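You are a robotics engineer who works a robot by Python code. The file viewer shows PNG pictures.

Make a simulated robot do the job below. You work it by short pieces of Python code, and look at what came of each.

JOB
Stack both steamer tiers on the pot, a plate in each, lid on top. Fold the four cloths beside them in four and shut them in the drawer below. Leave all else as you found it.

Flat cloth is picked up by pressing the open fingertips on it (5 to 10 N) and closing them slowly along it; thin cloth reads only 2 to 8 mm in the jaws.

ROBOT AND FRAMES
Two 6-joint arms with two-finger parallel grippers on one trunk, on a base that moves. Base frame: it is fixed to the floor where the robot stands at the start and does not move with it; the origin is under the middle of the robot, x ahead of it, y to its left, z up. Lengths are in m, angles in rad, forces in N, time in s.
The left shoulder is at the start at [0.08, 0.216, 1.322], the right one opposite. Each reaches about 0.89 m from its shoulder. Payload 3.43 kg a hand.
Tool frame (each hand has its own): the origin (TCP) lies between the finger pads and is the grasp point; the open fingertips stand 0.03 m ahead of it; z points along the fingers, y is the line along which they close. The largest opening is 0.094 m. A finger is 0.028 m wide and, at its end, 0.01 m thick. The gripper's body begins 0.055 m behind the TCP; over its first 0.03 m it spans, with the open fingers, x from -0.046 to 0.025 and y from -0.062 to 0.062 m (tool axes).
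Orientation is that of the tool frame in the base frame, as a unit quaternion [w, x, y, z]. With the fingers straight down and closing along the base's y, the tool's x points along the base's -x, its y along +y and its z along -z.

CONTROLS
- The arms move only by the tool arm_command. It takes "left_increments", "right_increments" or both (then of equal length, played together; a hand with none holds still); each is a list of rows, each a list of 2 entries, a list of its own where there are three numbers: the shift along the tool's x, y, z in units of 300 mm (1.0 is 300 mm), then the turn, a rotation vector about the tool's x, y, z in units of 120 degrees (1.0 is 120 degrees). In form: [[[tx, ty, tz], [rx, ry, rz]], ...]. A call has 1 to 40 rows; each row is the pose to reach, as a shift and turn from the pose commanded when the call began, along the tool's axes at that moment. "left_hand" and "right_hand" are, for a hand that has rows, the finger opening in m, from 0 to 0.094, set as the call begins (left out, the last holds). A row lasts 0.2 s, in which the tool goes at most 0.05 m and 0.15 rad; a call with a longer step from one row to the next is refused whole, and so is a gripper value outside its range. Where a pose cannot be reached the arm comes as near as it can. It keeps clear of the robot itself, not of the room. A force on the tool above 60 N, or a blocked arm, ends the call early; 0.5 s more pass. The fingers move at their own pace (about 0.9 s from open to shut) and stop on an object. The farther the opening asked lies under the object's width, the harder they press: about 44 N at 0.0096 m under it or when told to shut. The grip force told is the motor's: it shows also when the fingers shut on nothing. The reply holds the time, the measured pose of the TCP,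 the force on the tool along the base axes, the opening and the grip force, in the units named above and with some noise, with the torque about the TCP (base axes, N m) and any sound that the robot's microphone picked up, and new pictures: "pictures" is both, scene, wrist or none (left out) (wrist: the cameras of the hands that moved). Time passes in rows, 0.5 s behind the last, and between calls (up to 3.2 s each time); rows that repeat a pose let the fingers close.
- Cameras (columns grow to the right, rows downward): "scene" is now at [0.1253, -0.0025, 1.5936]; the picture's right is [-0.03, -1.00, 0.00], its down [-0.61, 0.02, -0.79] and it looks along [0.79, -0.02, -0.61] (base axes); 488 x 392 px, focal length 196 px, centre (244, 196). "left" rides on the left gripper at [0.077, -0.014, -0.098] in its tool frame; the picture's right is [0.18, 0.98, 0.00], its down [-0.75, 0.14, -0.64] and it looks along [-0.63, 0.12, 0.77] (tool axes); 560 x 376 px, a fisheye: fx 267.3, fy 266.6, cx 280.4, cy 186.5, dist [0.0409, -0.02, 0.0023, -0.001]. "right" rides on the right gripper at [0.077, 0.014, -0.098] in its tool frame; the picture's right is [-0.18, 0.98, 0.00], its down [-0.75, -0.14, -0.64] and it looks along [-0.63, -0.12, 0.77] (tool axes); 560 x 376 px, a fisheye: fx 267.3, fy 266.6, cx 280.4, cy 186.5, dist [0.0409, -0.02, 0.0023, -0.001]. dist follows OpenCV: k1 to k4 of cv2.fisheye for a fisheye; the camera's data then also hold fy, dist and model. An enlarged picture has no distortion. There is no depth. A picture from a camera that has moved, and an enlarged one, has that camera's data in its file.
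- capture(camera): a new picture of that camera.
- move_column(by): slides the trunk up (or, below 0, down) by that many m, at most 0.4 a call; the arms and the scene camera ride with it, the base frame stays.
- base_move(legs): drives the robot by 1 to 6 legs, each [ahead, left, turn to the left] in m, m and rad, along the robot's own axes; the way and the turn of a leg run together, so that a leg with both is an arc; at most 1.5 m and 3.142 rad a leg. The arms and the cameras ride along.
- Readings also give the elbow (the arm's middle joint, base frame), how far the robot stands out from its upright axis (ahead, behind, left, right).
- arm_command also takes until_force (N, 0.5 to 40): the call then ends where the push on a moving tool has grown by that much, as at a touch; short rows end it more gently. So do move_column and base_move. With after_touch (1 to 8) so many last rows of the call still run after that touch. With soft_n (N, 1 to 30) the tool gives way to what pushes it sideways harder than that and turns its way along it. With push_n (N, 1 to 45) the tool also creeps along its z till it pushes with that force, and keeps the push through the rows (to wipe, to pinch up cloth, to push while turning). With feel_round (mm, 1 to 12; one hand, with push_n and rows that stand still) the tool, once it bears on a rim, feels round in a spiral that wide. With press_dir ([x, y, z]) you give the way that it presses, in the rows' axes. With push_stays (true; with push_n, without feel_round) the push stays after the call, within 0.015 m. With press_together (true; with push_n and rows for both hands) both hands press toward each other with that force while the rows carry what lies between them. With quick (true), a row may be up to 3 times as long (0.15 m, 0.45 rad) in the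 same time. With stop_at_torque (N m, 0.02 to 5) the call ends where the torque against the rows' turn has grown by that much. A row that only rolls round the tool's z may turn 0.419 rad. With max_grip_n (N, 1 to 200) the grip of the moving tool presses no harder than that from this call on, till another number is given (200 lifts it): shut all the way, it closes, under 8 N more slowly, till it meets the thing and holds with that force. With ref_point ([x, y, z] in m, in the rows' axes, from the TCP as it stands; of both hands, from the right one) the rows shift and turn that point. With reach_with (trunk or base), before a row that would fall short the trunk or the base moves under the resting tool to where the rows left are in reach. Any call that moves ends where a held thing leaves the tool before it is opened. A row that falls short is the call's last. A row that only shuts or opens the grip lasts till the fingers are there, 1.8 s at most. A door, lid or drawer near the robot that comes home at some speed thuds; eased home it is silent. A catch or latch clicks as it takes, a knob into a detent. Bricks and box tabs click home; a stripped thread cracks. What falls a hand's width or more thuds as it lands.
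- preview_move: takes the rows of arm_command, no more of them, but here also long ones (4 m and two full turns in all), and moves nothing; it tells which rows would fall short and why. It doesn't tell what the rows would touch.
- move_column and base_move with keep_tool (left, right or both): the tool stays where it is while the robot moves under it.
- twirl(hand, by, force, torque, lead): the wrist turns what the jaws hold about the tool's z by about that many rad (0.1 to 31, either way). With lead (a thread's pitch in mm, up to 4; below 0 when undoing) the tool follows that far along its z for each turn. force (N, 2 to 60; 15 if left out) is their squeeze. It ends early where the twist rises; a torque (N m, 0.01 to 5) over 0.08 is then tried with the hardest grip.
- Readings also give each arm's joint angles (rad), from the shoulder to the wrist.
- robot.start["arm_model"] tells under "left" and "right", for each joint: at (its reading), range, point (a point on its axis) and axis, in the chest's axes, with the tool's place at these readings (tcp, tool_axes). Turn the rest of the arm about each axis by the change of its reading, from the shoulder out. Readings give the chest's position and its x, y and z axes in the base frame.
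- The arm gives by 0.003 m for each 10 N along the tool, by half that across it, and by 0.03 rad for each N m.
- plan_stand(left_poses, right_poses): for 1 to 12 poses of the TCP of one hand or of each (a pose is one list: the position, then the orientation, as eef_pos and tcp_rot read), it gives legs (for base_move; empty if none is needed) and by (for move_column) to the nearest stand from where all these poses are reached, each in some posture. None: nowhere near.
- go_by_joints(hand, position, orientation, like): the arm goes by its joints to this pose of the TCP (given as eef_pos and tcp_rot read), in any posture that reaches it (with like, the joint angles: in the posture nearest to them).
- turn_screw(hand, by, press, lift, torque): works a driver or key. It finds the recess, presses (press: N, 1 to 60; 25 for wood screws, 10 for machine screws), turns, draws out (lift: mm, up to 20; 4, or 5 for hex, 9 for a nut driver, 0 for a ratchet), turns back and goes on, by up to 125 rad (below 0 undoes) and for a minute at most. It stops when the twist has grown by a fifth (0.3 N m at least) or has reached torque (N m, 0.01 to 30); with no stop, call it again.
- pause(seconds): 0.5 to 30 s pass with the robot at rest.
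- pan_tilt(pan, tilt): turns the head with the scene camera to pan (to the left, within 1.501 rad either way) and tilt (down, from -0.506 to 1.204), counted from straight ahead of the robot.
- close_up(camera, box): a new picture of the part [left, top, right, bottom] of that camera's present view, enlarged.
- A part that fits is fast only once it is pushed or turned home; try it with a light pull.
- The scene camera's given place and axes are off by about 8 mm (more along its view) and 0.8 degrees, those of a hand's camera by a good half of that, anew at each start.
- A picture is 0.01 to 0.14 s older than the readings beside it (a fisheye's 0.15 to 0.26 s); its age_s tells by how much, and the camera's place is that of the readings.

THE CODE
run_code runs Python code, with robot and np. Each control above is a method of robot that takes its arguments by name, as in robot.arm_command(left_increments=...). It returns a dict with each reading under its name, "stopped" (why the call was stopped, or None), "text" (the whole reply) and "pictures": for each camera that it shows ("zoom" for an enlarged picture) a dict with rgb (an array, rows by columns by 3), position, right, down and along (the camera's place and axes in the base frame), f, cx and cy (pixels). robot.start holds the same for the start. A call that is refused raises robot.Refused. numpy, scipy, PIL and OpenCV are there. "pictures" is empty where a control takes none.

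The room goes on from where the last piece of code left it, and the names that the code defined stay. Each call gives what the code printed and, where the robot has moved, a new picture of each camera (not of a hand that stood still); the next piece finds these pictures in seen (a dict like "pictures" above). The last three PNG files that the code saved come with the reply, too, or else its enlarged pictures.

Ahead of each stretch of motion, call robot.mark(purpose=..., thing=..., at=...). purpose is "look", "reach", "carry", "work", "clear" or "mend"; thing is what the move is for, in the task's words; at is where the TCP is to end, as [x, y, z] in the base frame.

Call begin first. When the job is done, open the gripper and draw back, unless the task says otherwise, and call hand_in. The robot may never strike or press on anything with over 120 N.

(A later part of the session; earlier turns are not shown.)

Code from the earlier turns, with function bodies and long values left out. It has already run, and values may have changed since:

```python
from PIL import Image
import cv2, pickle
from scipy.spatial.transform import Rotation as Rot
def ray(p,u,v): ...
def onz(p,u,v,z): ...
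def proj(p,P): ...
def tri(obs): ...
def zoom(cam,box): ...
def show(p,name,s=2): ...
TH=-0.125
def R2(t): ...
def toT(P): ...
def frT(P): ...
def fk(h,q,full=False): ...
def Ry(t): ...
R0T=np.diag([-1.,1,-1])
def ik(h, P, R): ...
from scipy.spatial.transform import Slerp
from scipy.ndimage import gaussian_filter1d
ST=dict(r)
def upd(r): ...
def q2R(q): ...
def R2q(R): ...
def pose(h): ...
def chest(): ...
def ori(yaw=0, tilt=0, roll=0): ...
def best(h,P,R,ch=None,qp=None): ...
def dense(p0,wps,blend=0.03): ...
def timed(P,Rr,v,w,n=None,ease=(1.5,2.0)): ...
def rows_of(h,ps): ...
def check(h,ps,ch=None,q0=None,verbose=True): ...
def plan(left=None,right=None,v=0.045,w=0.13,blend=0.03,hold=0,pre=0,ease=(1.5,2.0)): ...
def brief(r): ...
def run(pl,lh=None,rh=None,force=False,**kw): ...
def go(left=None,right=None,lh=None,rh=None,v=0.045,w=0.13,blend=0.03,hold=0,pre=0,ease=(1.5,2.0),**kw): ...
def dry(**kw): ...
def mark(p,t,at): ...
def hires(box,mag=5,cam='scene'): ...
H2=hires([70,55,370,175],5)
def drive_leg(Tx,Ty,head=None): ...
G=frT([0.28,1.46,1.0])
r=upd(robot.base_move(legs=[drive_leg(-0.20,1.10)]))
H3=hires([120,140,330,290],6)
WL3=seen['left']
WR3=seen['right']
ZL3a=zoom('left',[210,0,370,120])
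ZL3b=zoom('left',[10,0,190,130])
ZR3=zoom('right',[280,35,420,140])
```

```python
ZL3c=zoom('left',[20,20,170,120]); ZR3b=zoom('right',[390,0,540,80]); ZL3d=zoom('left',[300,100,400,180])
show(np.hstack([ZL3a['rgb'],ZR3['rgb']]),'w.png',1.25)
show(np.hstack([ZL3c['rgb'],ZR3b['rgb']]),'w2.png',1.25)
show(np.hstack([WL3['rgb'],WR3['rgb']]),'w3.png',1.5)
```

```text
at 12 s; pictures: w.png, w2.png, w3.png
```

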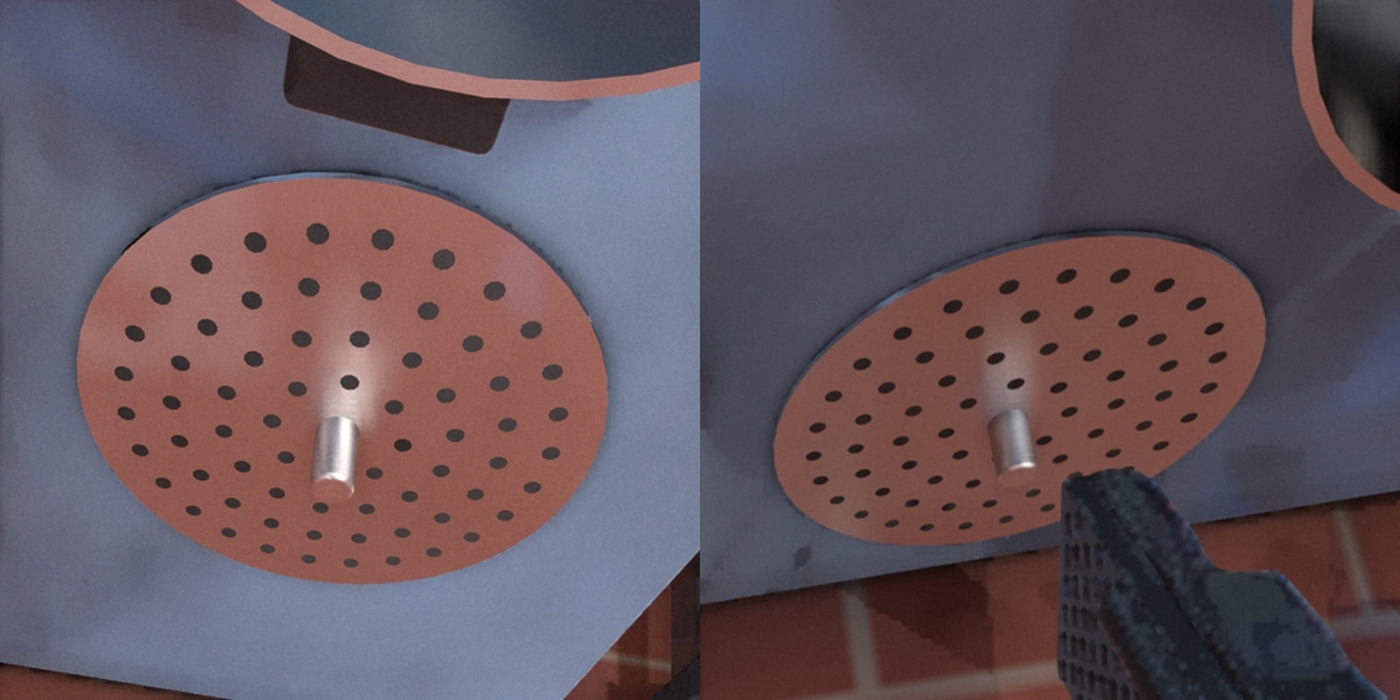

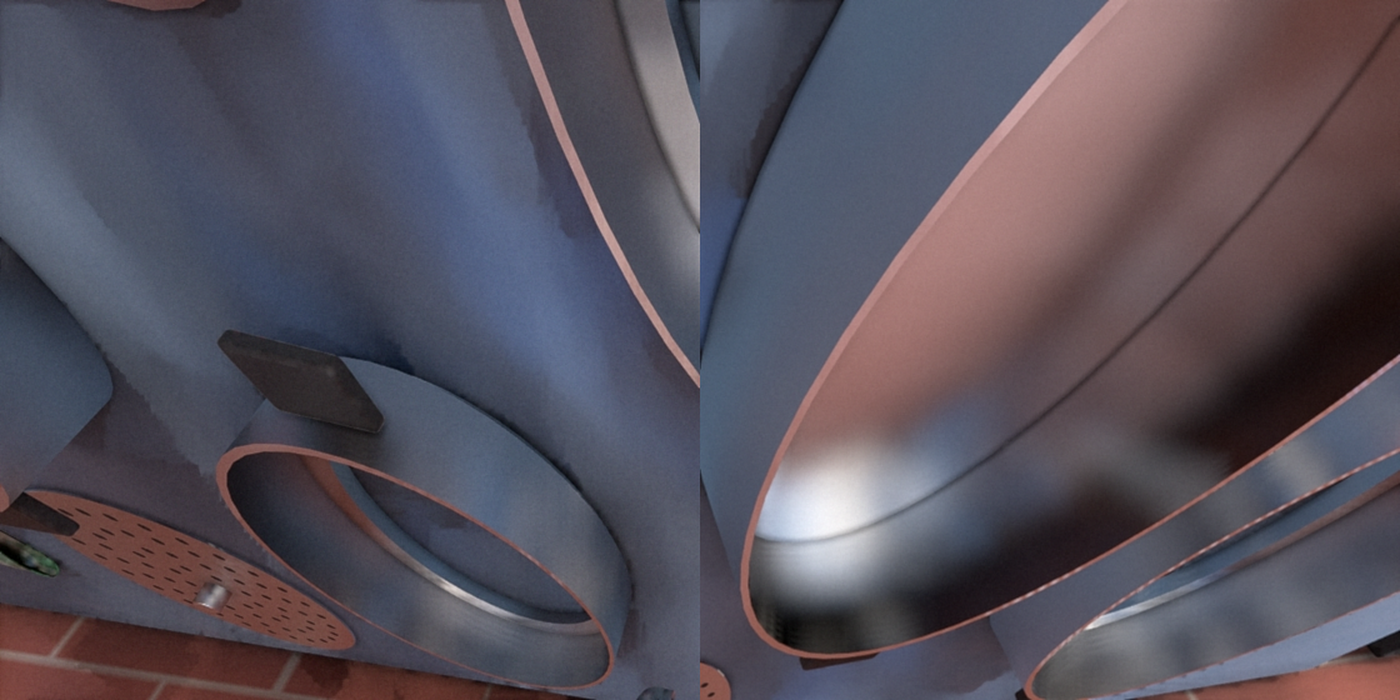

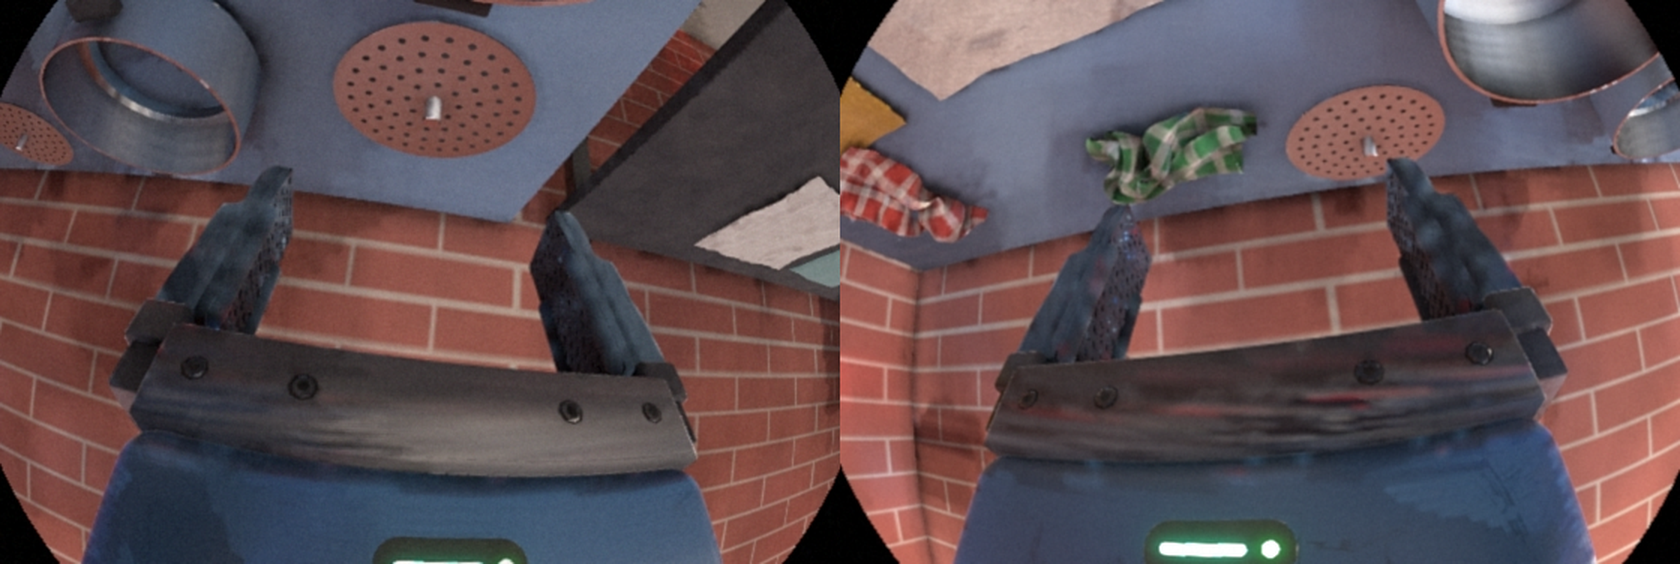

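```python
from scipy.optimize import least_squares
from scipy.ndimage import map_coordinates, gaussian_filter
CAL={'scene':np.zeros(6),'left':np.zeros(6),'right':np.zeros(6)}
def cal(p,cam,c=None):
    c=CAL[cam] if c is None else c
    M=np.stack([p['right'],p['down'],p['along']],1); U,_,Vt=np.linalg.svd(M); M=U@Vt
    q=dict(p); q['position']=np.array(p['position'])+M@c[:3]
    M2=M@Rot.from_rotvec(c[3:]).as_matrix(); q['right'],q['down'],q['along']=M2.T; return q
def rays(p,uv):
    return np.array([ray(p,u,v) for u,v in uv]) if p.get('model')=='fisheye' else (lambda d:d/np.linalg.norm(d,axis=1)[:,None])(np.outer((uv[:,0]-p['cx'])/p['f'],p['right'])+np.outer((uv[:,1]-p['cy'])/p.get('fy',p['f']),p['down'])+p['along'])
def circ(c,r,n=90):
    t=np.linspace(0,2*np.pi,n,endpoint=False); return np.array(c)+r*np.stack([np.cos(t),np.sin(t),0*t],1)
def ell_edges(p,pts,rad=5,thr=4,n=120,keep=None,sig=0.8):
    # seed points on the outline -> refined outer edge of redness
    pts=np.array(pts,np.float32); (cx,cy),(a,b),ang=cv2.fitEllipse(pts)
    im=p['rgb'].astype(float); red=gaussian_filter(im[...,0]-im[...,2],sig)
    t=np.linspace(0,2*np.pi,n,endpoint=False); A=R2(np.radians(ang))[:2,:2]
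    E=np.stack([a/2*np.cos(t),b/2*np.sin(t)],1)@A.T+[cx,cy]; N=np.stack([np.cos(t)/a,np.sin(t)/b],1)@A.T; N/=np.linalg.norm(N,axis=1)[:,None]
    s=np.arange(-rad,rad+0.01,0.25); out=[]
    for e,nn in zip(E,N):
        X=e+s[:,None]*nn
        if X.min()<1 or X[:,0].max()>im.shape[1]-2 or X[:,1].max()>im.shape[0]-2: continue
        if keep is not None and not keep(*e): continue
        g=-np.gradient(map_coordinates(red,[X[:,1],X[:,0]],order=3),0.25); i=np.argmax(g)
        if g[i]>thr and 0<i<len(s)-1: out.append(X[i])
    return np.array(out)
def sc(pts,s,dx=0): return [((u-dx)/s,v/s) for u,v in pts]
E={}
E['H3','pl1']=ell_edges(H3,[(300,165),(400,240),(340,335),(255,359),(180,325),(170,255),(230,183)],keep=lambda u,v:not(u<200 and 250<v<330))
E['H3','pl2']=ell_edges(H3,[(1015,62),(1136,150),(1035,237),(912,145),(1100,90),(945,205)])
E['H3','tB']=ell_edges(H3,[(605,126),(728,230),(583,354),(452,250),(500,160),(690,315)])
E['H3','pot']=ell_edges(H3,[(935,251),(1100,395),(955,520),(795,385),(1050,290),(840,475)])
E['H3','tA']=ell_edges(H3,[(205,402),(332,520),(205,692),(70,459),(290,625),(300,440),(130,417)],keep=lambda u,v:u>75+(v-459)*0.62)
E['H2','pl1']=ell_edges(H2,[(345,111),(397,137),(360,178),(310,189),(259,160),(290,122)],rad=4,keep=lambda u,v:not(u<300 and v>165))
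E['H2','pl2']=ell_edges(H2,[(775,95),(838,132),(770,171),(705,133),(820,106),(725,106)],rad=4,keep=lambda u,v:not(u<730 and v>140))
E['H2','tB']=ell_edges(H2,[(495,77),(560,112),(462,166),(401,130),(435,90),(530,150)],rad=4)
E['H2','pot']=ell_edges(H2,[(650,132),(725,175),(630,234),(555,190),(590,146),(700,215)],rad=4)
E['H2','tA']=ell_edges(H2,[(240,168),(301,203),(180,272),(121,238),(160,188),(260,252)],rad=4)
E['ZL3a','pl1']=ell_edges(ZL3a,sc([(330,178),(608,395),(365,584),(78,360),(150,232),(540,260),(150,510)],1.25))
E['ZR3','pl2']=ell_edges(ZR3,sc([(1140,236),(1266,325),(930,545),(775,455),(900,302),(1200,445)],1.25,700),keep=lambda u,v:not(280<u<400 and v>365))
E['ZL3c','tB']=ell_edges(ZL3c,sc([(265,444),(217,475),(612,660),(580,685),(450,505),(350,612),(560,585)],1.25))
E['ZL3c','pl2']=ell_edges(ZL3c,sc([(30,490),(200,540),(355,637),(320,649),(150,598),(70,548)],1.25),keep=lambda u,v:u>70)
E['ZR3b','pot']=ell_edges(ZR3b,sc([(1108,0),(900,250),(742,580),(820,657),(1100,570),(1398,365),(790,425)],1.25,700),rad=7)
PICS=dict(H2=(H2,'scene'),H3=(H3,'scene'),ZL3a=(ZL3a,'left'),ZL3c=(ZL3c,'left'),ZR3=(ZR3,'right'),ZR3b=(ZR3b,'right'))
print({k:len(v) for k,v in E.items()})
def draw(p,ptsl,name=None,s=1,rad=1):
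    im=cv2.resize(p['rgb'],None,fx=s,fy=s,interpolation=cv2.INTER_CUBIC) if s!=1 else p['rgb'].copy()
    cols=[(0,255,0),(255,255,0),(0,255,255),(255,0,255),(255,0,0),(255,255,255)]
    for i,pts in enumerate(ptsl):
        for u,v in pts:
            if abs(u)<5000 and abs(v)<5000: cv2.circle(im,(int(round((u+.5)*s-.5)),int(round((v+.5)*s-.5))),rad,cols[i%6],-1)
    if name: Image.fromarray(im).save(name)
    return im
draw(H3,[v for k,v in E.items() if k[0]=='H3'],'a.png'); draw(H2,[v for k,v in E.items() if k[0]=='H2'],'b.png')
show(np.hstack([draw(PICS[n][0],[v for k,v in E.items() if k[0]==n]) for n in('ZL3a','ZL3c','ZR3','ZR3b')]),'c.png',0.8)
```

```text
{('H3', 'pl1'): 103, ('H3', 'pl2'): 120, ('H3', 'tB'): 118, ('H3', 'pot'): 120, ('H3', 'tA'): 66, ('H2', 'pl1'): 101, ('H2', 'pl2'): 106, ('H2', 'tB'): 120, ('H2', 'pot'): 112, ('H2', 'tA'): 107, ('ZL3a', 'pl1'): 120, ('ZR3', 'pl2'): 108, ('ZL3c', 'tB'): 120, ('ZL3c', 'pl2'): 63, ('ZR3b', 'pot'): 46}
at 12 s; pictures: a.png, b.png, c.png
```

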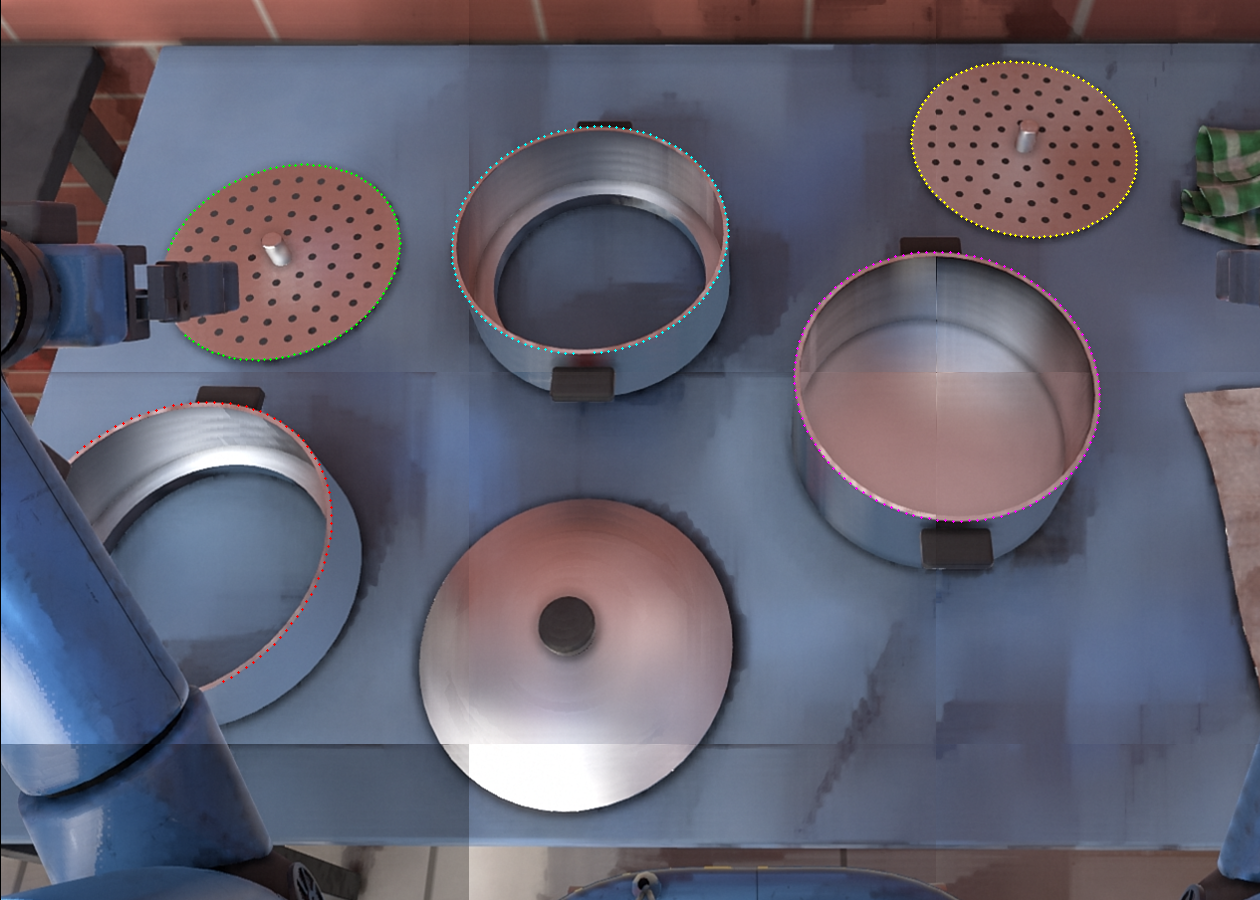

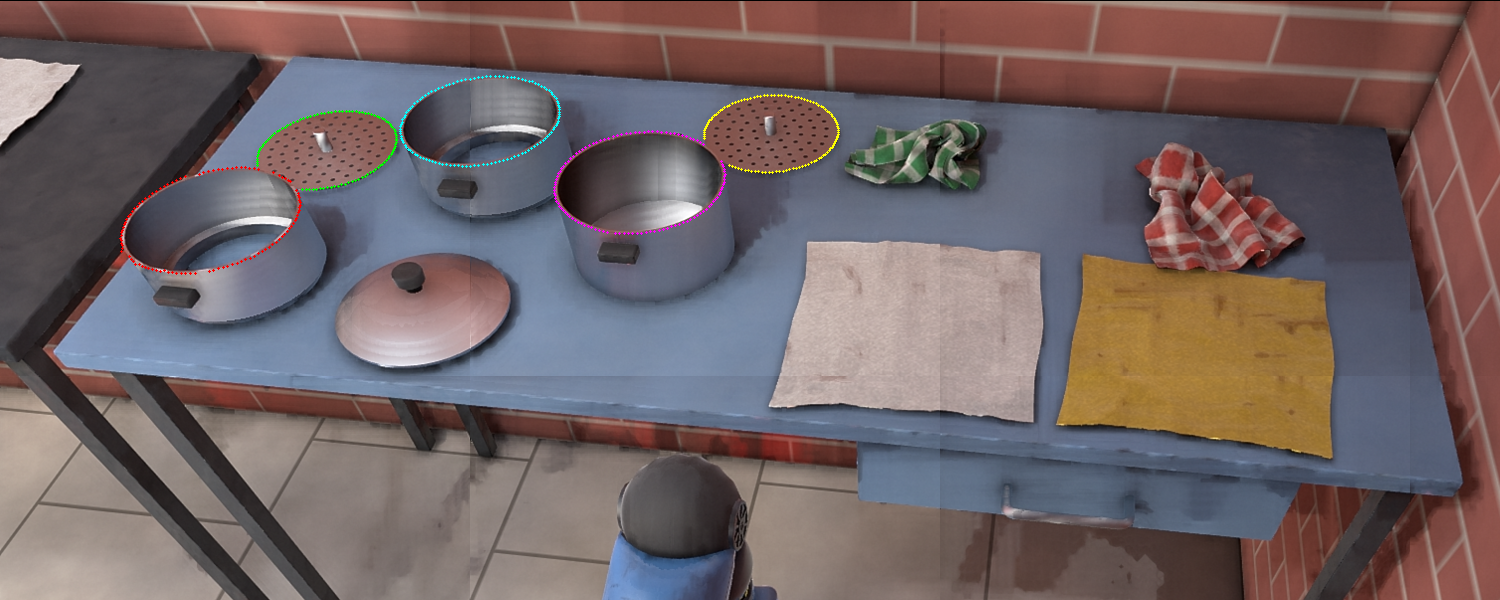

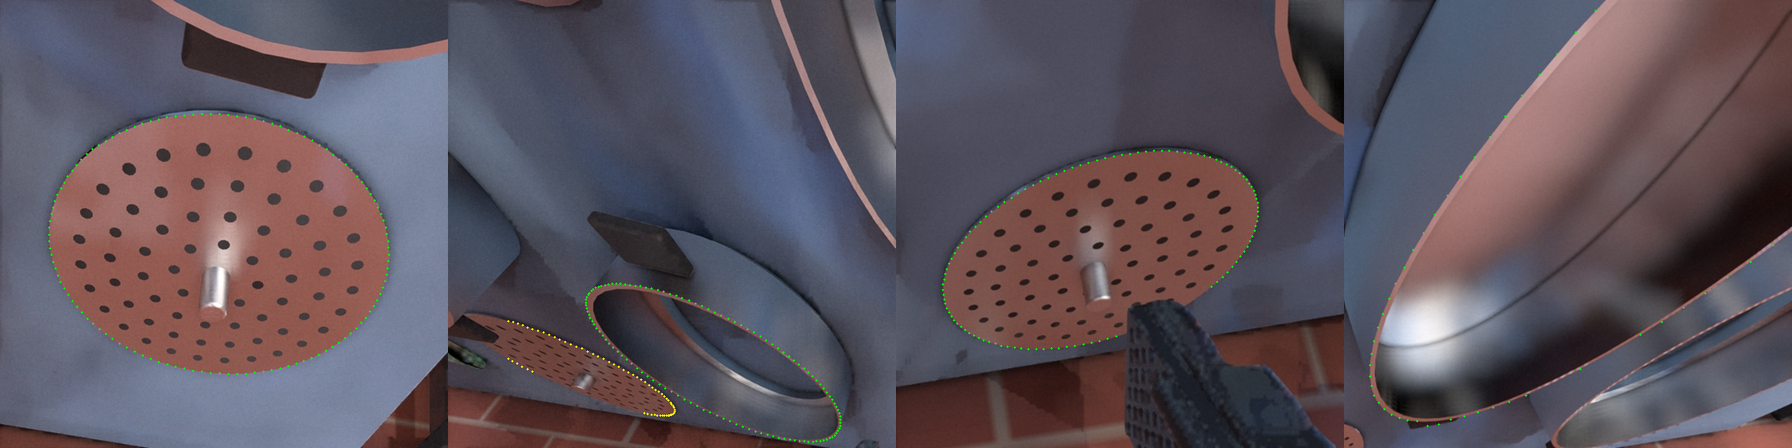

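```python
def circ_res(p,uv,c,r):
    # angular distance (rad) of rays from circle
    d=rays(p,uv); o=np.array(p['position'])
    X=o+d*((c[2]-o[2])/d[:,2])[:,None]; v=X[:,:2]-c[:2]; n=v/np.linalg.norm(v,axis=1)[:,None]
    Y=np.c_[c[:2]+r*n,np.full(len(n),c[2])]; t=np.c_[-n[:,1],n[:,0],0*n[:,0]]
    m=np.cross(Y-o,t); m/=np.linalg.norm(m,axis=1)[:,None]
    return (m*d).sum(1)
names=['pl1','pl2','tA','tB','pot']
init=dict(pl1=[1.45,0.75,.755,.09],pl2=[1.49,.135,.755,.09],tA=[1.19,.78,.83,.1],tB=[1.415,.507,.83,.1],pot=[1.215,.265,.86,.1])
PT={'BL':[('H2',293,57),('H3',161,46)],'peg1':[('H2',320,135),('H3',272,241),('ZL3a',332/1.25,491/1.25)],'peg2':[('H2',770,118),('H3',1028,126),('ZR3',(1016-700)/1.25,476/1.25),('ZL3c',204/1.25,606/1.25)],
    'knob':[('H2',407,273),('H3',566,624)],'bc':[('H2',807,242),('H3',1185,394)]}
pn=list(PT)
def unpack(x):
    cs={'scene':x[0:6],'left':x[6:12],'right':x[12:18]}; b=x[18:21]
    ob={n:x[21+4*i:25+4*i] for i,n in enumerate(names)}; k=21+4*len(names)
    pt={n:x[k+3*i:k+3*i+3] for i,n in enumerate(pn)}; return cs,b,ob,pt
def camof(n,cs,b):
    p=cal(PICS[n][0],PICS[n][1],cs[PICS[n][1]])
    if n=='H2':
        Rb=R2(b[2]); p['position']=Rb@p['position']+[b[0],b[1],0]
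        for k in('right','down','along'): p[k]=Rb@p[k]
    return p
def res(x,parts=False):
    cs,b,ob,pt=unpack(x); C={n:camof(n,cs,b) for n in PICS}; out={}
    for (n,o),uv in E.items(): out[n,o]=circ_res(C[n],uv,ob[o][:3],ob[o][3])/0.0015/np.sqrt(len(uv)/15)
    for o,obs in PT.items():
        for n,u,v in obs:
            d=pt[o]-C[n]['position']; out[n,o]=np.cross(d/np.linalg.norm(d),ray(C[n],u,v))/0.002
    out['prior']=np.r_[cs['scene']/np.array([.005,.005,.008,.009,.009,.009]),cs['left']/np.array([.003,.003,.004,.005,.005,.005]),cs['right']/np.array([.003,.003,.004,.005,.005,.005]),b/np.array([.004,.004,.004])]
    out['same']=np.array([(ob['pl1'][2]-ob['pl2'][2])/0.0005])
    return out if parts else np.concatenate(list(out.values()))
x0=np.r_[np.zeros(21),np.concatenate([init[n] for n in names]),np.concatenate([tri([(PICS[n][0],u,v) for n,u,v in PT[o]])[0] for o in pn])]
sol=least_squares(res,x0,loss='soft_l1',x_scale=0.01)
cs,b,ob,pt=unpack(sol.x); sd=np.sqrt(np.diag(np.linalg.inv(sol.jac.T@sol.jac))); sds=unpack(sd)
print(cs,b)
for n in names: print(n,ob[n],toT(ob[n][:3]),sds[2][n])
for n in pn: print(n,pt[n],toT(pt[n]))
print({k:round(float(np.sqrt((v**2).mean())),2) for k,v in res(sol.x,True).items()})
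```

```text
{'scene': array([-0.0004, -0.0035,  0.0085,  0.0056, -0.0083,  0.0062]), 'left': array([ 0.0012, -0.0014, -0.0026,  0.0132, -0.0019,  0.0013]), 'right': array([-0.0009,  0.0015,  0.0001, -0.002 , -0.0012, -0.0015])} [ 0.0012 -0.0012 -0.0008]
pl1 [1.4525 0.7519 0.7792 0.0933] [0.4359 1.4677 0.7792] [0.0035 0.0029 0.003  0.0005]
pl2 [1.4807 0.1411 0.7791 0.0931] [0.5401 0.8651 0.7791] [0.0036 0.0027 0.003  0.0005]
tA [1.1876 0.7795 0.8523 0.1002] [0.1697 1.4621 0.8523] [0.0034 0.0029 0.0032 0.0006]
tB [1.3891 0.5015 0.852  0.1002] [0.4042 1.2114 0.852 ] [0.0032 0.0024 0.0028 0.0005]
pot [1.2292 0.2753 0.8671 0.1001] [0.2738 0.967  0.8671] [0.003  0.0023 0.0028 0.0005]
BL [1.7054 0.877  0.773 ] [0.6713 1.6234 0.773 ]
peg1 [1.4542 0.7522 0.8026] [0.4375 1.4682 0.8026]
peg2 [1.481  0.1405 0.8028] [0.5404 0.8646 0.8028]
knob [1.109  0.5376 0.8333] [0.1218 1.2122 0.8333]
bc [1.2346 0.0829 0.7812] [0.3031 0.7768 0.7812]
{('H3', 'pl1'): 0.05, ('H3', 'pl2'): 0.05, ('H3', 'tB'): 0.04, ('H3', 'pot'): 0.03, ('H3', 'tA'): 0.05, ('H2', 'pl1'): 0.04, ('H2', 'pl2'): 0.04, ('H2', 'tB'): 0.07, ('H2', 'pot'): 0.07, ('H2', 'tA'): 0.11, ('ZL3a', 'pl1'): 0.06, ('ZR3', 'pl2'): 0.05, ('ZL3c', 'tB'): 0.14, ('ZL3c', 'pl2'): 0.09, ('ZR3b', 'pot'): 0.79, ('H2', 'BL'): 0.08, ('H3', 'BL'): 0.05, ('H2', 'peg1'): 0.77, ('H3', 'peg1'): 0.58, ('ZL3a', 'peg1'): 0.31, ('H2', 'peg2'): 0.75, ('H3', 'peg2'): 0.27, ('ZR3', 'peg2'): 0.27, ('ZL3c', 'peg2'): 0.21, ('H2', 'knob'): 0.05, ('H3', 'knob'): 0.03, ('H2', 'bc'): 0.15, ('H3', 'bc'): 0.1, 'prior': 0.76, 'same': 0.12}
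at 12 s; pictures: none, as the robot has not moved
```

```python
for k in CAL: CAL[k]=cs[k].copy()
OB={k:v.copy() for k,v in ob.items()}; PTS={k:v.copy() for k,v in pt.items()}
C3=camof('H3',cs,b);C2=camof('H2',cs,b);CLc=camof('ZL3c',cs,b)
def rz(p,u,v,c,zs):
    return [(z,round(float(np.linalg.norm(onz(p,u,v,z)[:2]-c[:2])),4)) for z in zs]
zs=[0.775,0.78,0.785,0.79,0.795,0.80]
cB=OB['tB']
print('ledge inner top far',rz(C3,605,194,cB,zs)); print('  left',rz(C3,495,285,cB,zs)); print('  right',rz(C3,707,268,cB,zs))
print('inner bottom far',rz(C3,605,204,cB,zs))
print('outer bottom near',rz(C3,530,385,cB,zs),rz(C3,660,375,cB,zs), '\n H2',rz(C2,480,215,cB,zs))
print('tA outer bottom',rz(C3,361,555,OB['tA'],zs),rz(C2,225,322,OB['tA'],zs))
print('pot outer bottom',rz(C3,850,541,OB['pot'],zs),rz(C2,645,299,OB['pot'],zs))
cl=PTS['knob']
for n,(p,u,v) in dict(l=(C3,420,665),r=(C3,732,645),f=(C3,588,499),n=(C3,565,811),h2n=(C2,400,367),h2l=(C2,336,320),h2r=(C2,510,298)).items(): print('lid',n,rz(p,u,v,cl,zs))
print('knob',rz(C3,538,626,cl,[.833]),rz(C3,595,622,cl,[.833]))
a=zoom('scene',[190,155,250,210]);bb=zoom('scene',[186,218,248,280])
show(np.hstack([a['rgb'],bb['rgb']]),'a.png',1.5)
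show(H2['rgb'][150:380,100:540],'b.png',3)
```

```text
ledge inner top far [(0.775, 0.0933), (0.78, 0.0895), (0.785, 0.0858), (0.79, 0.082), (0.795, 0.0782), (0.8, 0.0744)]
  left [(0.775, 0.0848), (0.78, 0.0834), (0.785, 0.0821), (0.79, 0.0809), (0.795, 0.0798), (0.8, 0.0789)]
  right [(0.775, 0.0844), (0.78, 0.0839), (0.785, 0.0836), (0.79, 0.0834), (0.795, 0.0833), (0.8, 0.0833)]
inner bottom far [(0.775, 0.0831), (0.78, 0.0794), (0.785, 0.0757), (0.79, 0.072), (0.795, 0.0683), (0.8, 0.0646)]
outer bottom near [(0.775, 0.0973), (0.78, 0.0991), (0.785, 0.1009), (0.79, 0.1027), (0.795, 0.1046), (0.8, 0.1066)] [(0.775, 0.0901), (0.78, 0.0926), (0.785, 0.0952), (0.79, 0.0977), (0.795, 0.1002), (0.8, 0.1028)] 
 H2 [(0.775, 0.0835), (0.78, 0.0908), (0.785, 0.0982), (0.79, 0.1058), (0.795, 0.1135), (0.8, 0.1212)]
tA outer bottom [(0.775, 0.0967), (0.78, 0.098), (0.785, 0.0995), (0.79, 0.1009), (0.795, 0.1024), (0.8, 0.1039)] [(0.775, 0.0859), (0.78, 0.0924), (0.785, 0.0992), (0.79, 0.1061), (0.795, 0.1132), (0.8, 0.1204)]
pot outer bottom [(0.775, 0.0996), (0.78, 0.1013), (0.785, 0.103), (0.79, 0.1047), (0.795, 0.1065), (0.8, 0.1082)] [(0.775, 0.0935), (0.78, 0.1), (0.785, 0.1066), (0.79, 0.1132), (0.795, 0.1199), (0.8, 0.1265)]
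lid l [(0.775, 0.1046), (0.78, 0.1033), (0.785, 0.1021), (0.79, 0.1008), (0.795, 0.0996), (0.8, 0.0984)]
lid r [(0.775, 0.102), (0.78, 0.1021), (0.785, 0.1022), (0.79, 0.1023), (0.795, 0.1024), (0.8, 0.1026)]
lid f [(0.775, 0.1068), (0.78, 0.1048), (0.785, 0.1027), (0.79, 0.1007), (0.795, 0.0987), (0.8, 0.0966)]
lid n [(0.775, 0.1006), (0.78, 0.1013), (0.785, 0.102), (0.79, 0.1027), (0.795, 0.1034), (0.8, 0.1042)]
lid h2n [(0.775, 0.0895), (0.78, 0.095), (0.785, 0.1006), (0.79, 0.1063), (0.795, 0.1122), (0.8, 0.1181)]
lid h2l [(0.775, 0.1087), (0.78, 0.1051), (0.785, 0.1019), (0.79, 0.0993), (0.795, 0.0971), (0.8, 0.0955)]
lid h2r [(0.775, 0.0994), (0.78, 0.1003), (0.785, 0.1017), (0.79, 0.1035), (0.795, 0.1058), (0.8, 0.1086)]
knob [(0.833, 0.0175)] [(0.833, 0.0179)]
at 12 s; pictures: a.png, b.png
```

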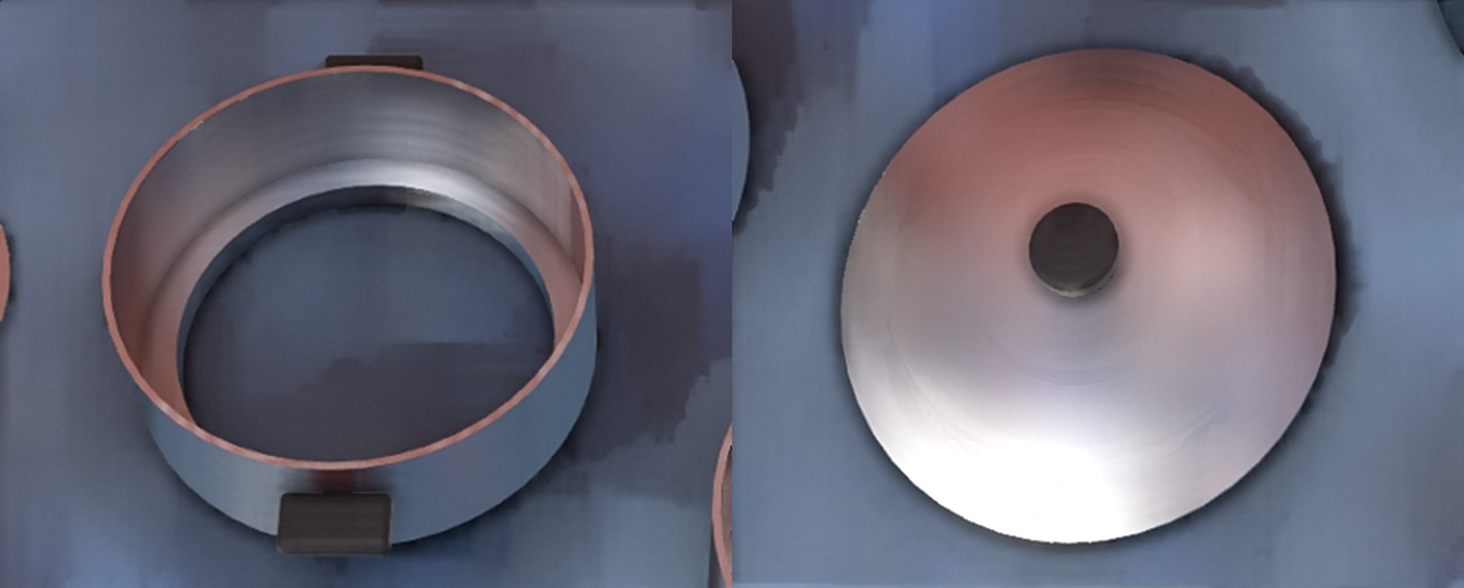

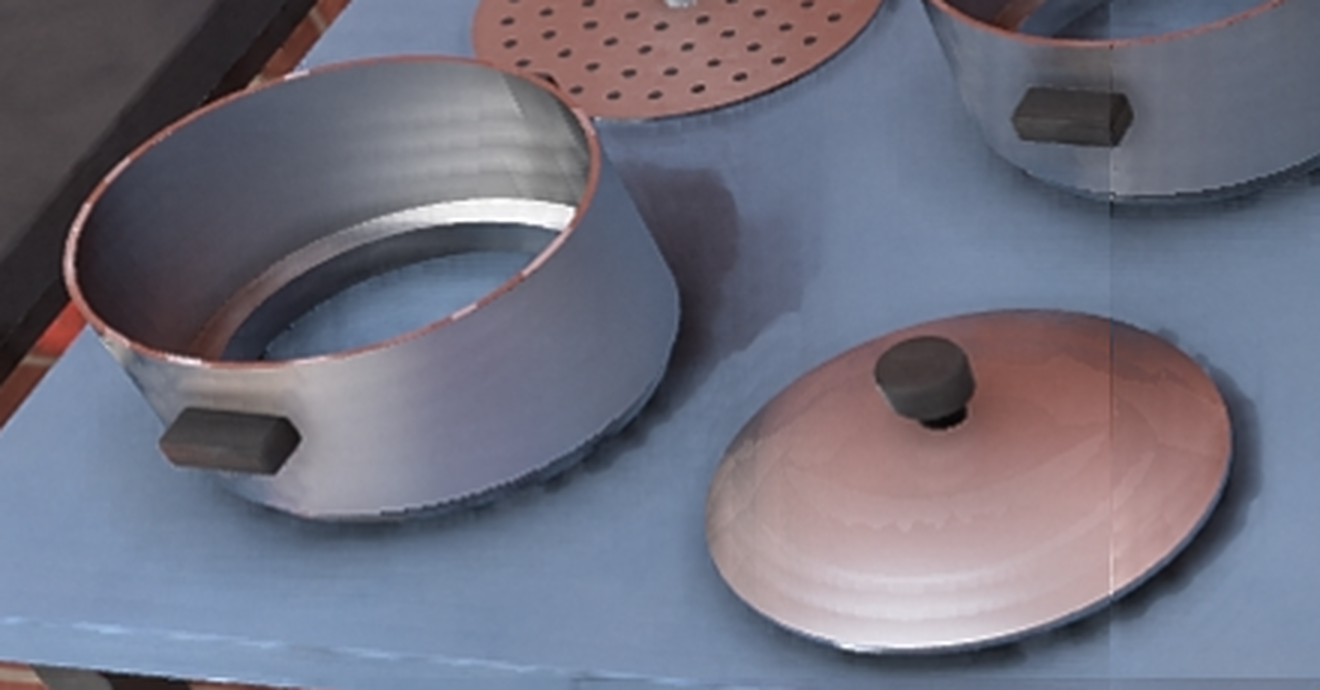

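```python
ZT=0.775
def ang(v): return np.degrees(np.arctan2(v[1],v[0]))
def hand_dir(p,near,far,z): return ang(onz(p,*far,z)-onz(p,*near,z))
def hang(p,uv,c,z): return ang(c[:2]-onz(p,*uv,z)[:2])
print('tB',hang(C3,(582.5,398),OB['tB'],0.835),'pot',hang(C3,(957,565),OB['pot'],0.85), 'tA',ang(onz(C3,232,388,0.835)[:2]-OB['tA'][:2]), np.degrees(TH))
def rimgrasp(c,zrim,yaw,tilt,side=1,depth=0.012):
    a=np.radians(yaw); f=np.array([np.cos(a),np.sin(a),0]); l=np.array([-f[1],f[0],0])
    P=np.array([c[0],c[1],zrim-depth])+side*0.098*l-0.004*f
    return P,ori(yaw,tilt)
up=np.array([0,0,1.])
for yaw in(-10,-20,-30):
  for tilt in(20,25,30):
    G=rimgrasp(OB['tB'],0.852,yaw,tilt); D=rimgrasp(OB['pot'],0.934,yaw,tilt)
    print(yaw,tilt,[round(best('left',P,R)[1],2) for P,R in(G,(G[0]+0.12*up,G[1]),(D[0]+0.035*up,D[1]),D)])
```

```text
tB -7.135824287357467 pot -8.13126164204494 tA -10.606508019835823 -7.16197243913529
-10 20 [np.float64(0.52), np.float64(0.17), np.float64(0.07), np.float64(0.17)]
-10 25 [np.float64(0.61), np.float64(0.26), np.float64(0.15), np.float64(0.25)]
-10 30 [np.float64(0.7), np.float64(0.35), np.float64(0.23), np.float64(0.33)]
-20 20 [np.float64(0.53), np.float64(0.19), np.float64(0.11), np.float64(0.21)]
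-20 25 [np.float64(0.61), np.float64(0.27), np.float64(0.19), np.float64(0.3)]
-20 30 [np.float64(0.7), np.float64(0.36), np.float64(0.28), np.float64(0.39)]
-30 20 [np.float64(0.54), np.float64(0.21), np.float64(0.14), np.float64(0.24)]
-30 25 [np.float64(0.62), np.float64(0.28), np.float64(0.23), np.float64(0.33)]
-30 30 [np.float64(0.7), np.float64(0.36), np.float64(0.32), np.float64(0.43)]
at 12 s; pictures: none, as the robot has not moved
```

```python
G=rimgrasp(OB['tB'],0.852,-20,20)
mark('reach','first steamer tier',G[0])
r=go(left=[(G[0]+0.085*up-0.02*G[1][:,2],G[1]),G],lh=0.04,v=0.04,ease=(1.5,3.5),blend=0.04)
print(G[0])
H4=hires([150,140,310,240],6); show(H4,'a.png',1)
```

```text
left rows 11 min margin 0.188 at 1, max joint step 0.13 end q [ 0.03  0.34  0.    1.48  0.08 -1.48 -0.24]
t=14.7 stopped=None
 left P=[1.4174 0.5949 0.8404] T=[0.4207 1.3075 0.8404] z=[ 0.323 -0.119 -0.939] F=[1.2, 0.8, 3.3] M=[-0.12, 0.16, -0.08] w=0.0400 g=0.0
 right P=[1.1961 0.0743 0.9989] T=[0.266  0.7634 0.9989] z=[ 0.567 -0.076 -0.82 ] F=[3.0, 0.4, -0.8] M=[0.02, 0.38, -0.14] w=0.0940 g=0.1 
 chest z 1.3236 ["left joints allow a turn about the tool's z of: [2.618, -3.142]"]
[1.4189 0.595  0.84  ]
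at 15 s; pictures: scene, left, a.png
```

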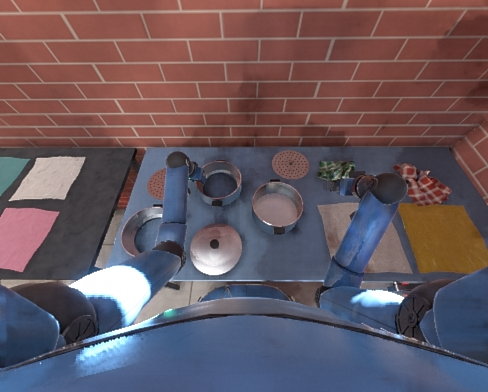

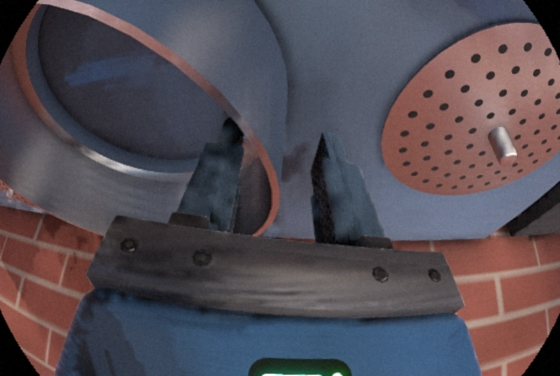

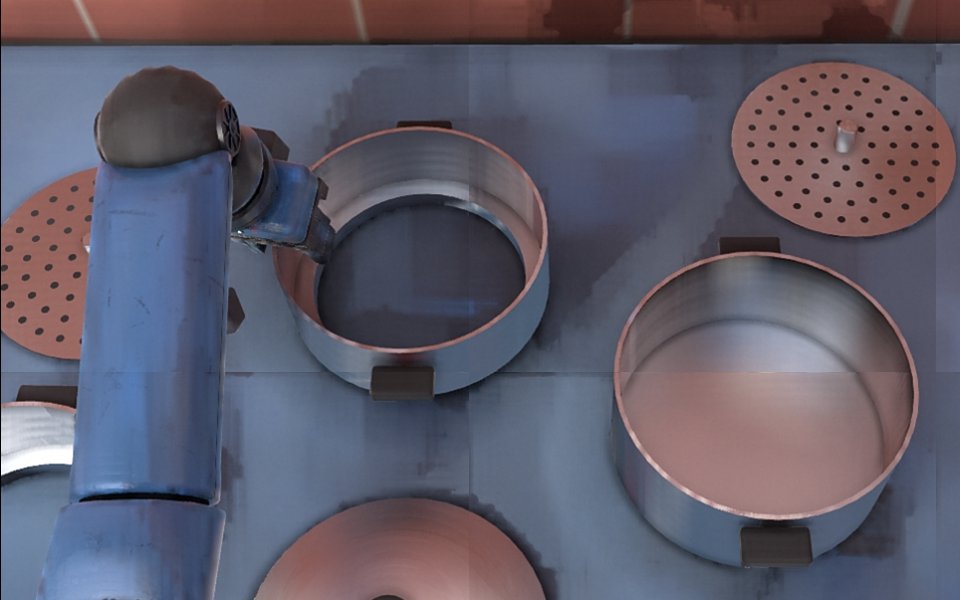

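```python
def trace(p,c,r,rad=6,thr=4,n=120,keep=None,sig=0.8,normal=None):
    X=circ([0,0,0],r,n); X2=circ([0,0,0],r*1.01,n)
    if normal is not None:
        Rn=Rot.align_vectors([normal],[[0,0,1]])[0].as_matrix(); X=X@Rn.T; X2=X2@Rn.T
    Ep=proj(p,X+c[:3]); Tg=np.roll(Ep,-1,0)-np.roll(Ep,1,0); N=np.c_[Tg[:,1],-Tg[:,0]]; N/=np.linalg.norm(N,axis=1)[:,None]
    N*=np.sign(((proj(p,X2+c[:3])-Ep)*N).sum(1))[:,None]
    im=p['rgb'].astype(float); red=gaussian_filter(im[...,0]-im[...,2],sig)
    s=np.arange(-rad,rad+0.01,0.25); out=[]
    for e,nn in zip(Ep,N):
        Xs=e+s[:,None]*nn
        if Xs.min()<1 or Xs[:,0].max()>im.shape[1]-2 or Xs[:,1].max()>im.shape[0]-2: continue
        if keep is not None and not keep(*e): continue
        g=-np.gradient(map_coordinates(red,[Xs[:,1],Xs[:,0]],order=1),0.25); g=gaussian_filter1d(g,2); i=np.argmax(g)
        if g[i]>thr and 0<i<len(s)-1: out.append(Xs[i])
    return np.array(out).reshape(-1,2)
WL4=seen['left']; c4=cal(WL4,'left')
E['WL4','pl1']=trace(c4,OB['pl1'],0.0932,rad=8,thr=5); E['WL4','tB']=trace(c4,OB['tB'],0.1001,rad=8,thr=6,keep=lambda u,v:u>100 and v<232 and (u>255 or v<150))
PICS['WL4']=(WL4,'left')
draw(WL4,[E['WL4','pl1'],E['WL4','tB'],proj(c4,circ(OB['pl1'][:3],.0932,30)),proj(c4,circ(OB['tB'][:3],.1,30))],'a.png',2,2)
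E.pop(('ZR3b','pot'),None)
sol=least_squares(res,sol.x,loss='soft_l1',x_scale=0.01)
cs,b,ob,pt=unpack(sol.x); sd=np.sqrt(np.diag(np.linalg.inv(sol.jac.T@sol.jac))); sds=unpack(sd)
print(cs,b)
for n in names: print(n,ob[n],ob[n]-OB[n],sds[2][n])
print({k:round(float(np.sqrt((v**2).mean())),2) for k,v in res(sol.x,True).items()})
P,R=pose('left'); print('centre in tool',R.T@(ob['tB'][:3]-P))
```

```text
{'scene': array([-0.001 , -0.0027,  0.0058,  0.0045, -0.007 ,  0.0105]), 'left': array([ 0.0033, -0.0002, -0.0029,  0.0153, -0.0095,  0.0016]), 'right': array([-0.0021,  0.0009, -0.0026, -0.0028, -0.0016, -0.0011])} [0.0005 0.0007 0.0006]
pl1 [1.4515 0.7515 0.7804 0.0931] [-0.001  -0.0005  0.0012 -0.0002] [0.0033 0.0031 0.0022 0.0004]
pl2 [1.4762 0.1404 0.7805 0.0928] [-0.0045 -0.0007  0.0014 -0.0003] [0.0031 0.0025 0.0023 0.0005]
tA [1.1867 0.7802 0.8536 0.1003] [-0.0009  0.0007  0.0013  0.    ] [0.0029 0.0032 0.0027 0.0006]
tB [1.3871 0.5012 0.8529 0.1003] [-0.002  -0.0003  0.0009  0.0001] [0.0028 0.0027 0.0021 0.0004]
pot [1.2258 0.2755 0.8685 0.1001] [-0.0034  0.0002  0.0014 -0.    ] [0.0025 0.0024 0.0025 0.0005]
{('H3', 'pl1'): 0.05, ('H3', 'pl2'): 0.07, ('H3', 'tB'): 0.04, ('H3', 'pot'): 0.03, ('H3', 'tA'): 0.05, ('H2', 'pl1'): 0.03, ('H2', 'pl2'): 0.04, ('H2', 'tB'): 0.05, ('H2', 'pot'): 0.06, ('H2', 'tA'): 0.11, ('ZL3a', 'pl1'): 0.08, ('ZR3', 'pl2'): 0.05, ('ZL3c', 'tB'): 0.17, ('ZL3c', 'pl2'): 0.07, ('WL4', 'pl1'): 0.97, ('WL4', 'tB'): 0.44, ('H2', 'BL'): 0.01, ('H3', 'BL'): 0.01, ('H2', 'peg1'): 0.78, ('H3', 'peg1'): 0.56, ('ZL3a', 'peg1'): 0.3, ('H2', 'peg2'): 0.76, ('H3', 'peg2'): 0.35, ('ZR3', 'peg2'): 0.23, ('ZL3c', 'peg2'): 0.22, ('H2', 'knob'): 0.11, ('H3', 'knob'): 0.06, ('H2', 'bc'): 0.12, ('H3', 'bc'): 0.08, 'prior': 0.96, 'same': 0.11}
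centre in tool [-0.0074 -0.0984 -0.0105]
at 15 s; pictures: a.png
```

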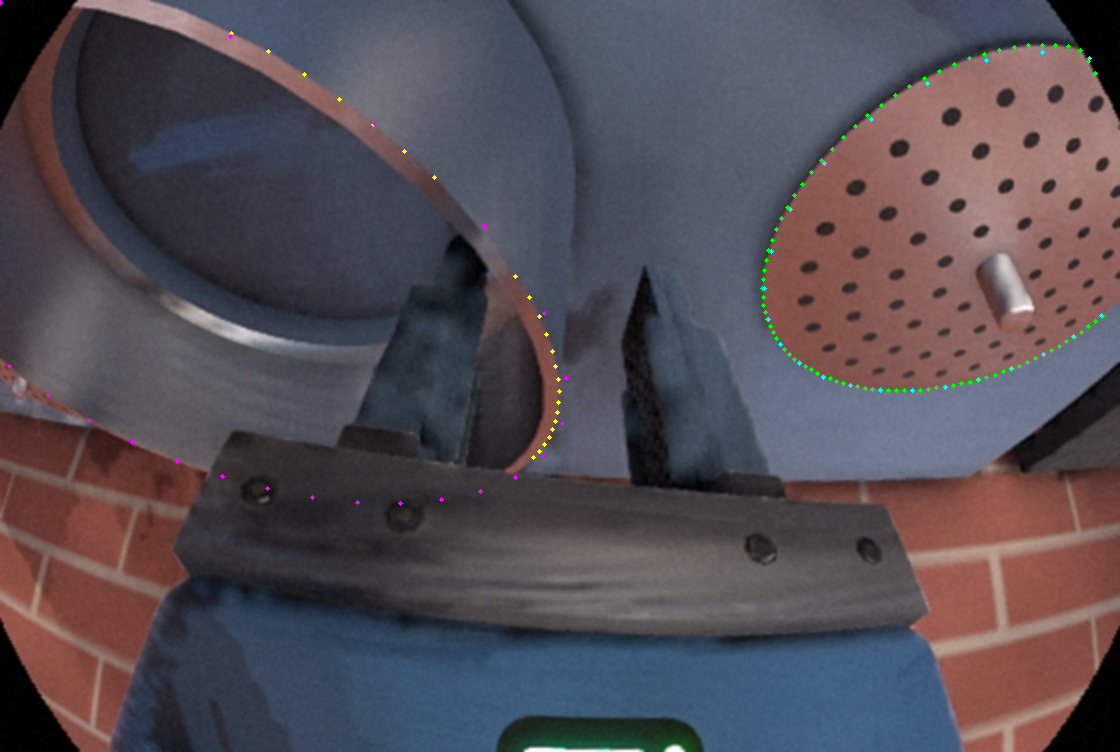

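```python
for k in CAL: CAL[k]=cs[k].copy()
OB={k:v.copy() for k,v in ob.items()}; PTS={k:v.copy() for k,v in pt.items()}
def grip(h,wd,n=1,**kw):
    r=upd(robot.arm_command(**{h+'_increments':[[[0,0,0],[0,0,0]]]*n,h+'_hand':wd},**kw)); brief(r); return r
r=grip('left',0.0)
P,R=pose('left'); dxy=np.r_[OB['pot'][:2]-OB['tB'][:2],0]
zc=0.868-0.776+0.018
D=P+dxy+zc*up
mark('carry','first steamer tier',D-0.028*up)
r=go(left=[(P+(zc+0.005)*up+0.03*dxy,R),(D,R)],v=0.035,blend=0.04,ease=(2.5,3),hold=1)
H5=hires([230,150,330,250],6); show(H5,'a.png',1.5)
```

```text
t=15.7 stopped=None
 left P=[1.4175 0.5946 0.841 ] T=[0.4208 1.3073 0.841 ] z=[ 0.324 -0.115 -0.939] F=[0.1, -0.3, 1.6] M=[0.15, 0.11, -0.04] w=0.0078 g=44.2
 right P=[1.196  0.0742 0.9988] T=[0.2659 0.7633 0.9988] z=[ 0.567 -0.076 -0.82 ] F=[3.0, 0.4, -0.8] M=[0.03, 0.39, -0.14] w=0.0940 g=0.1 
 chest z 1.3236 ["left joints allow a turn about the tool's z of: [2.618, -3.142]"]
left rows 15 min margin 0.126 at 13, max joint step 0.09 end q [-0.59  0.28  0.    1.93 -0.14 -1.88  0.31]
t=19.0 stopped=None
 left P=[1.2561 0.3694 0.9514] T=[0.2887 1.0637 0.9514] z=[ 0.322 -0.113 -0.94 ] F=[-0.1, 1.6, -2.0] M=[-0.03, -0.15, -0.11] w=0.0078 g=43.6
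 right P=[1.1963 0.0742 0.9987] T=[0.2662 0.7633 0.9987] z=[ 0.567 -0.076 -0.82 ] F=[3.1, 0.4, -0.5] M=[0.01, 0.41, -0.14] w=0.0940 g=0.0 
 chest z 1.3236 ["left joints allow a turn about the tool's z of: [3.316, -2.618]"]
at 19 s; pictures: scene, left, a.png
```

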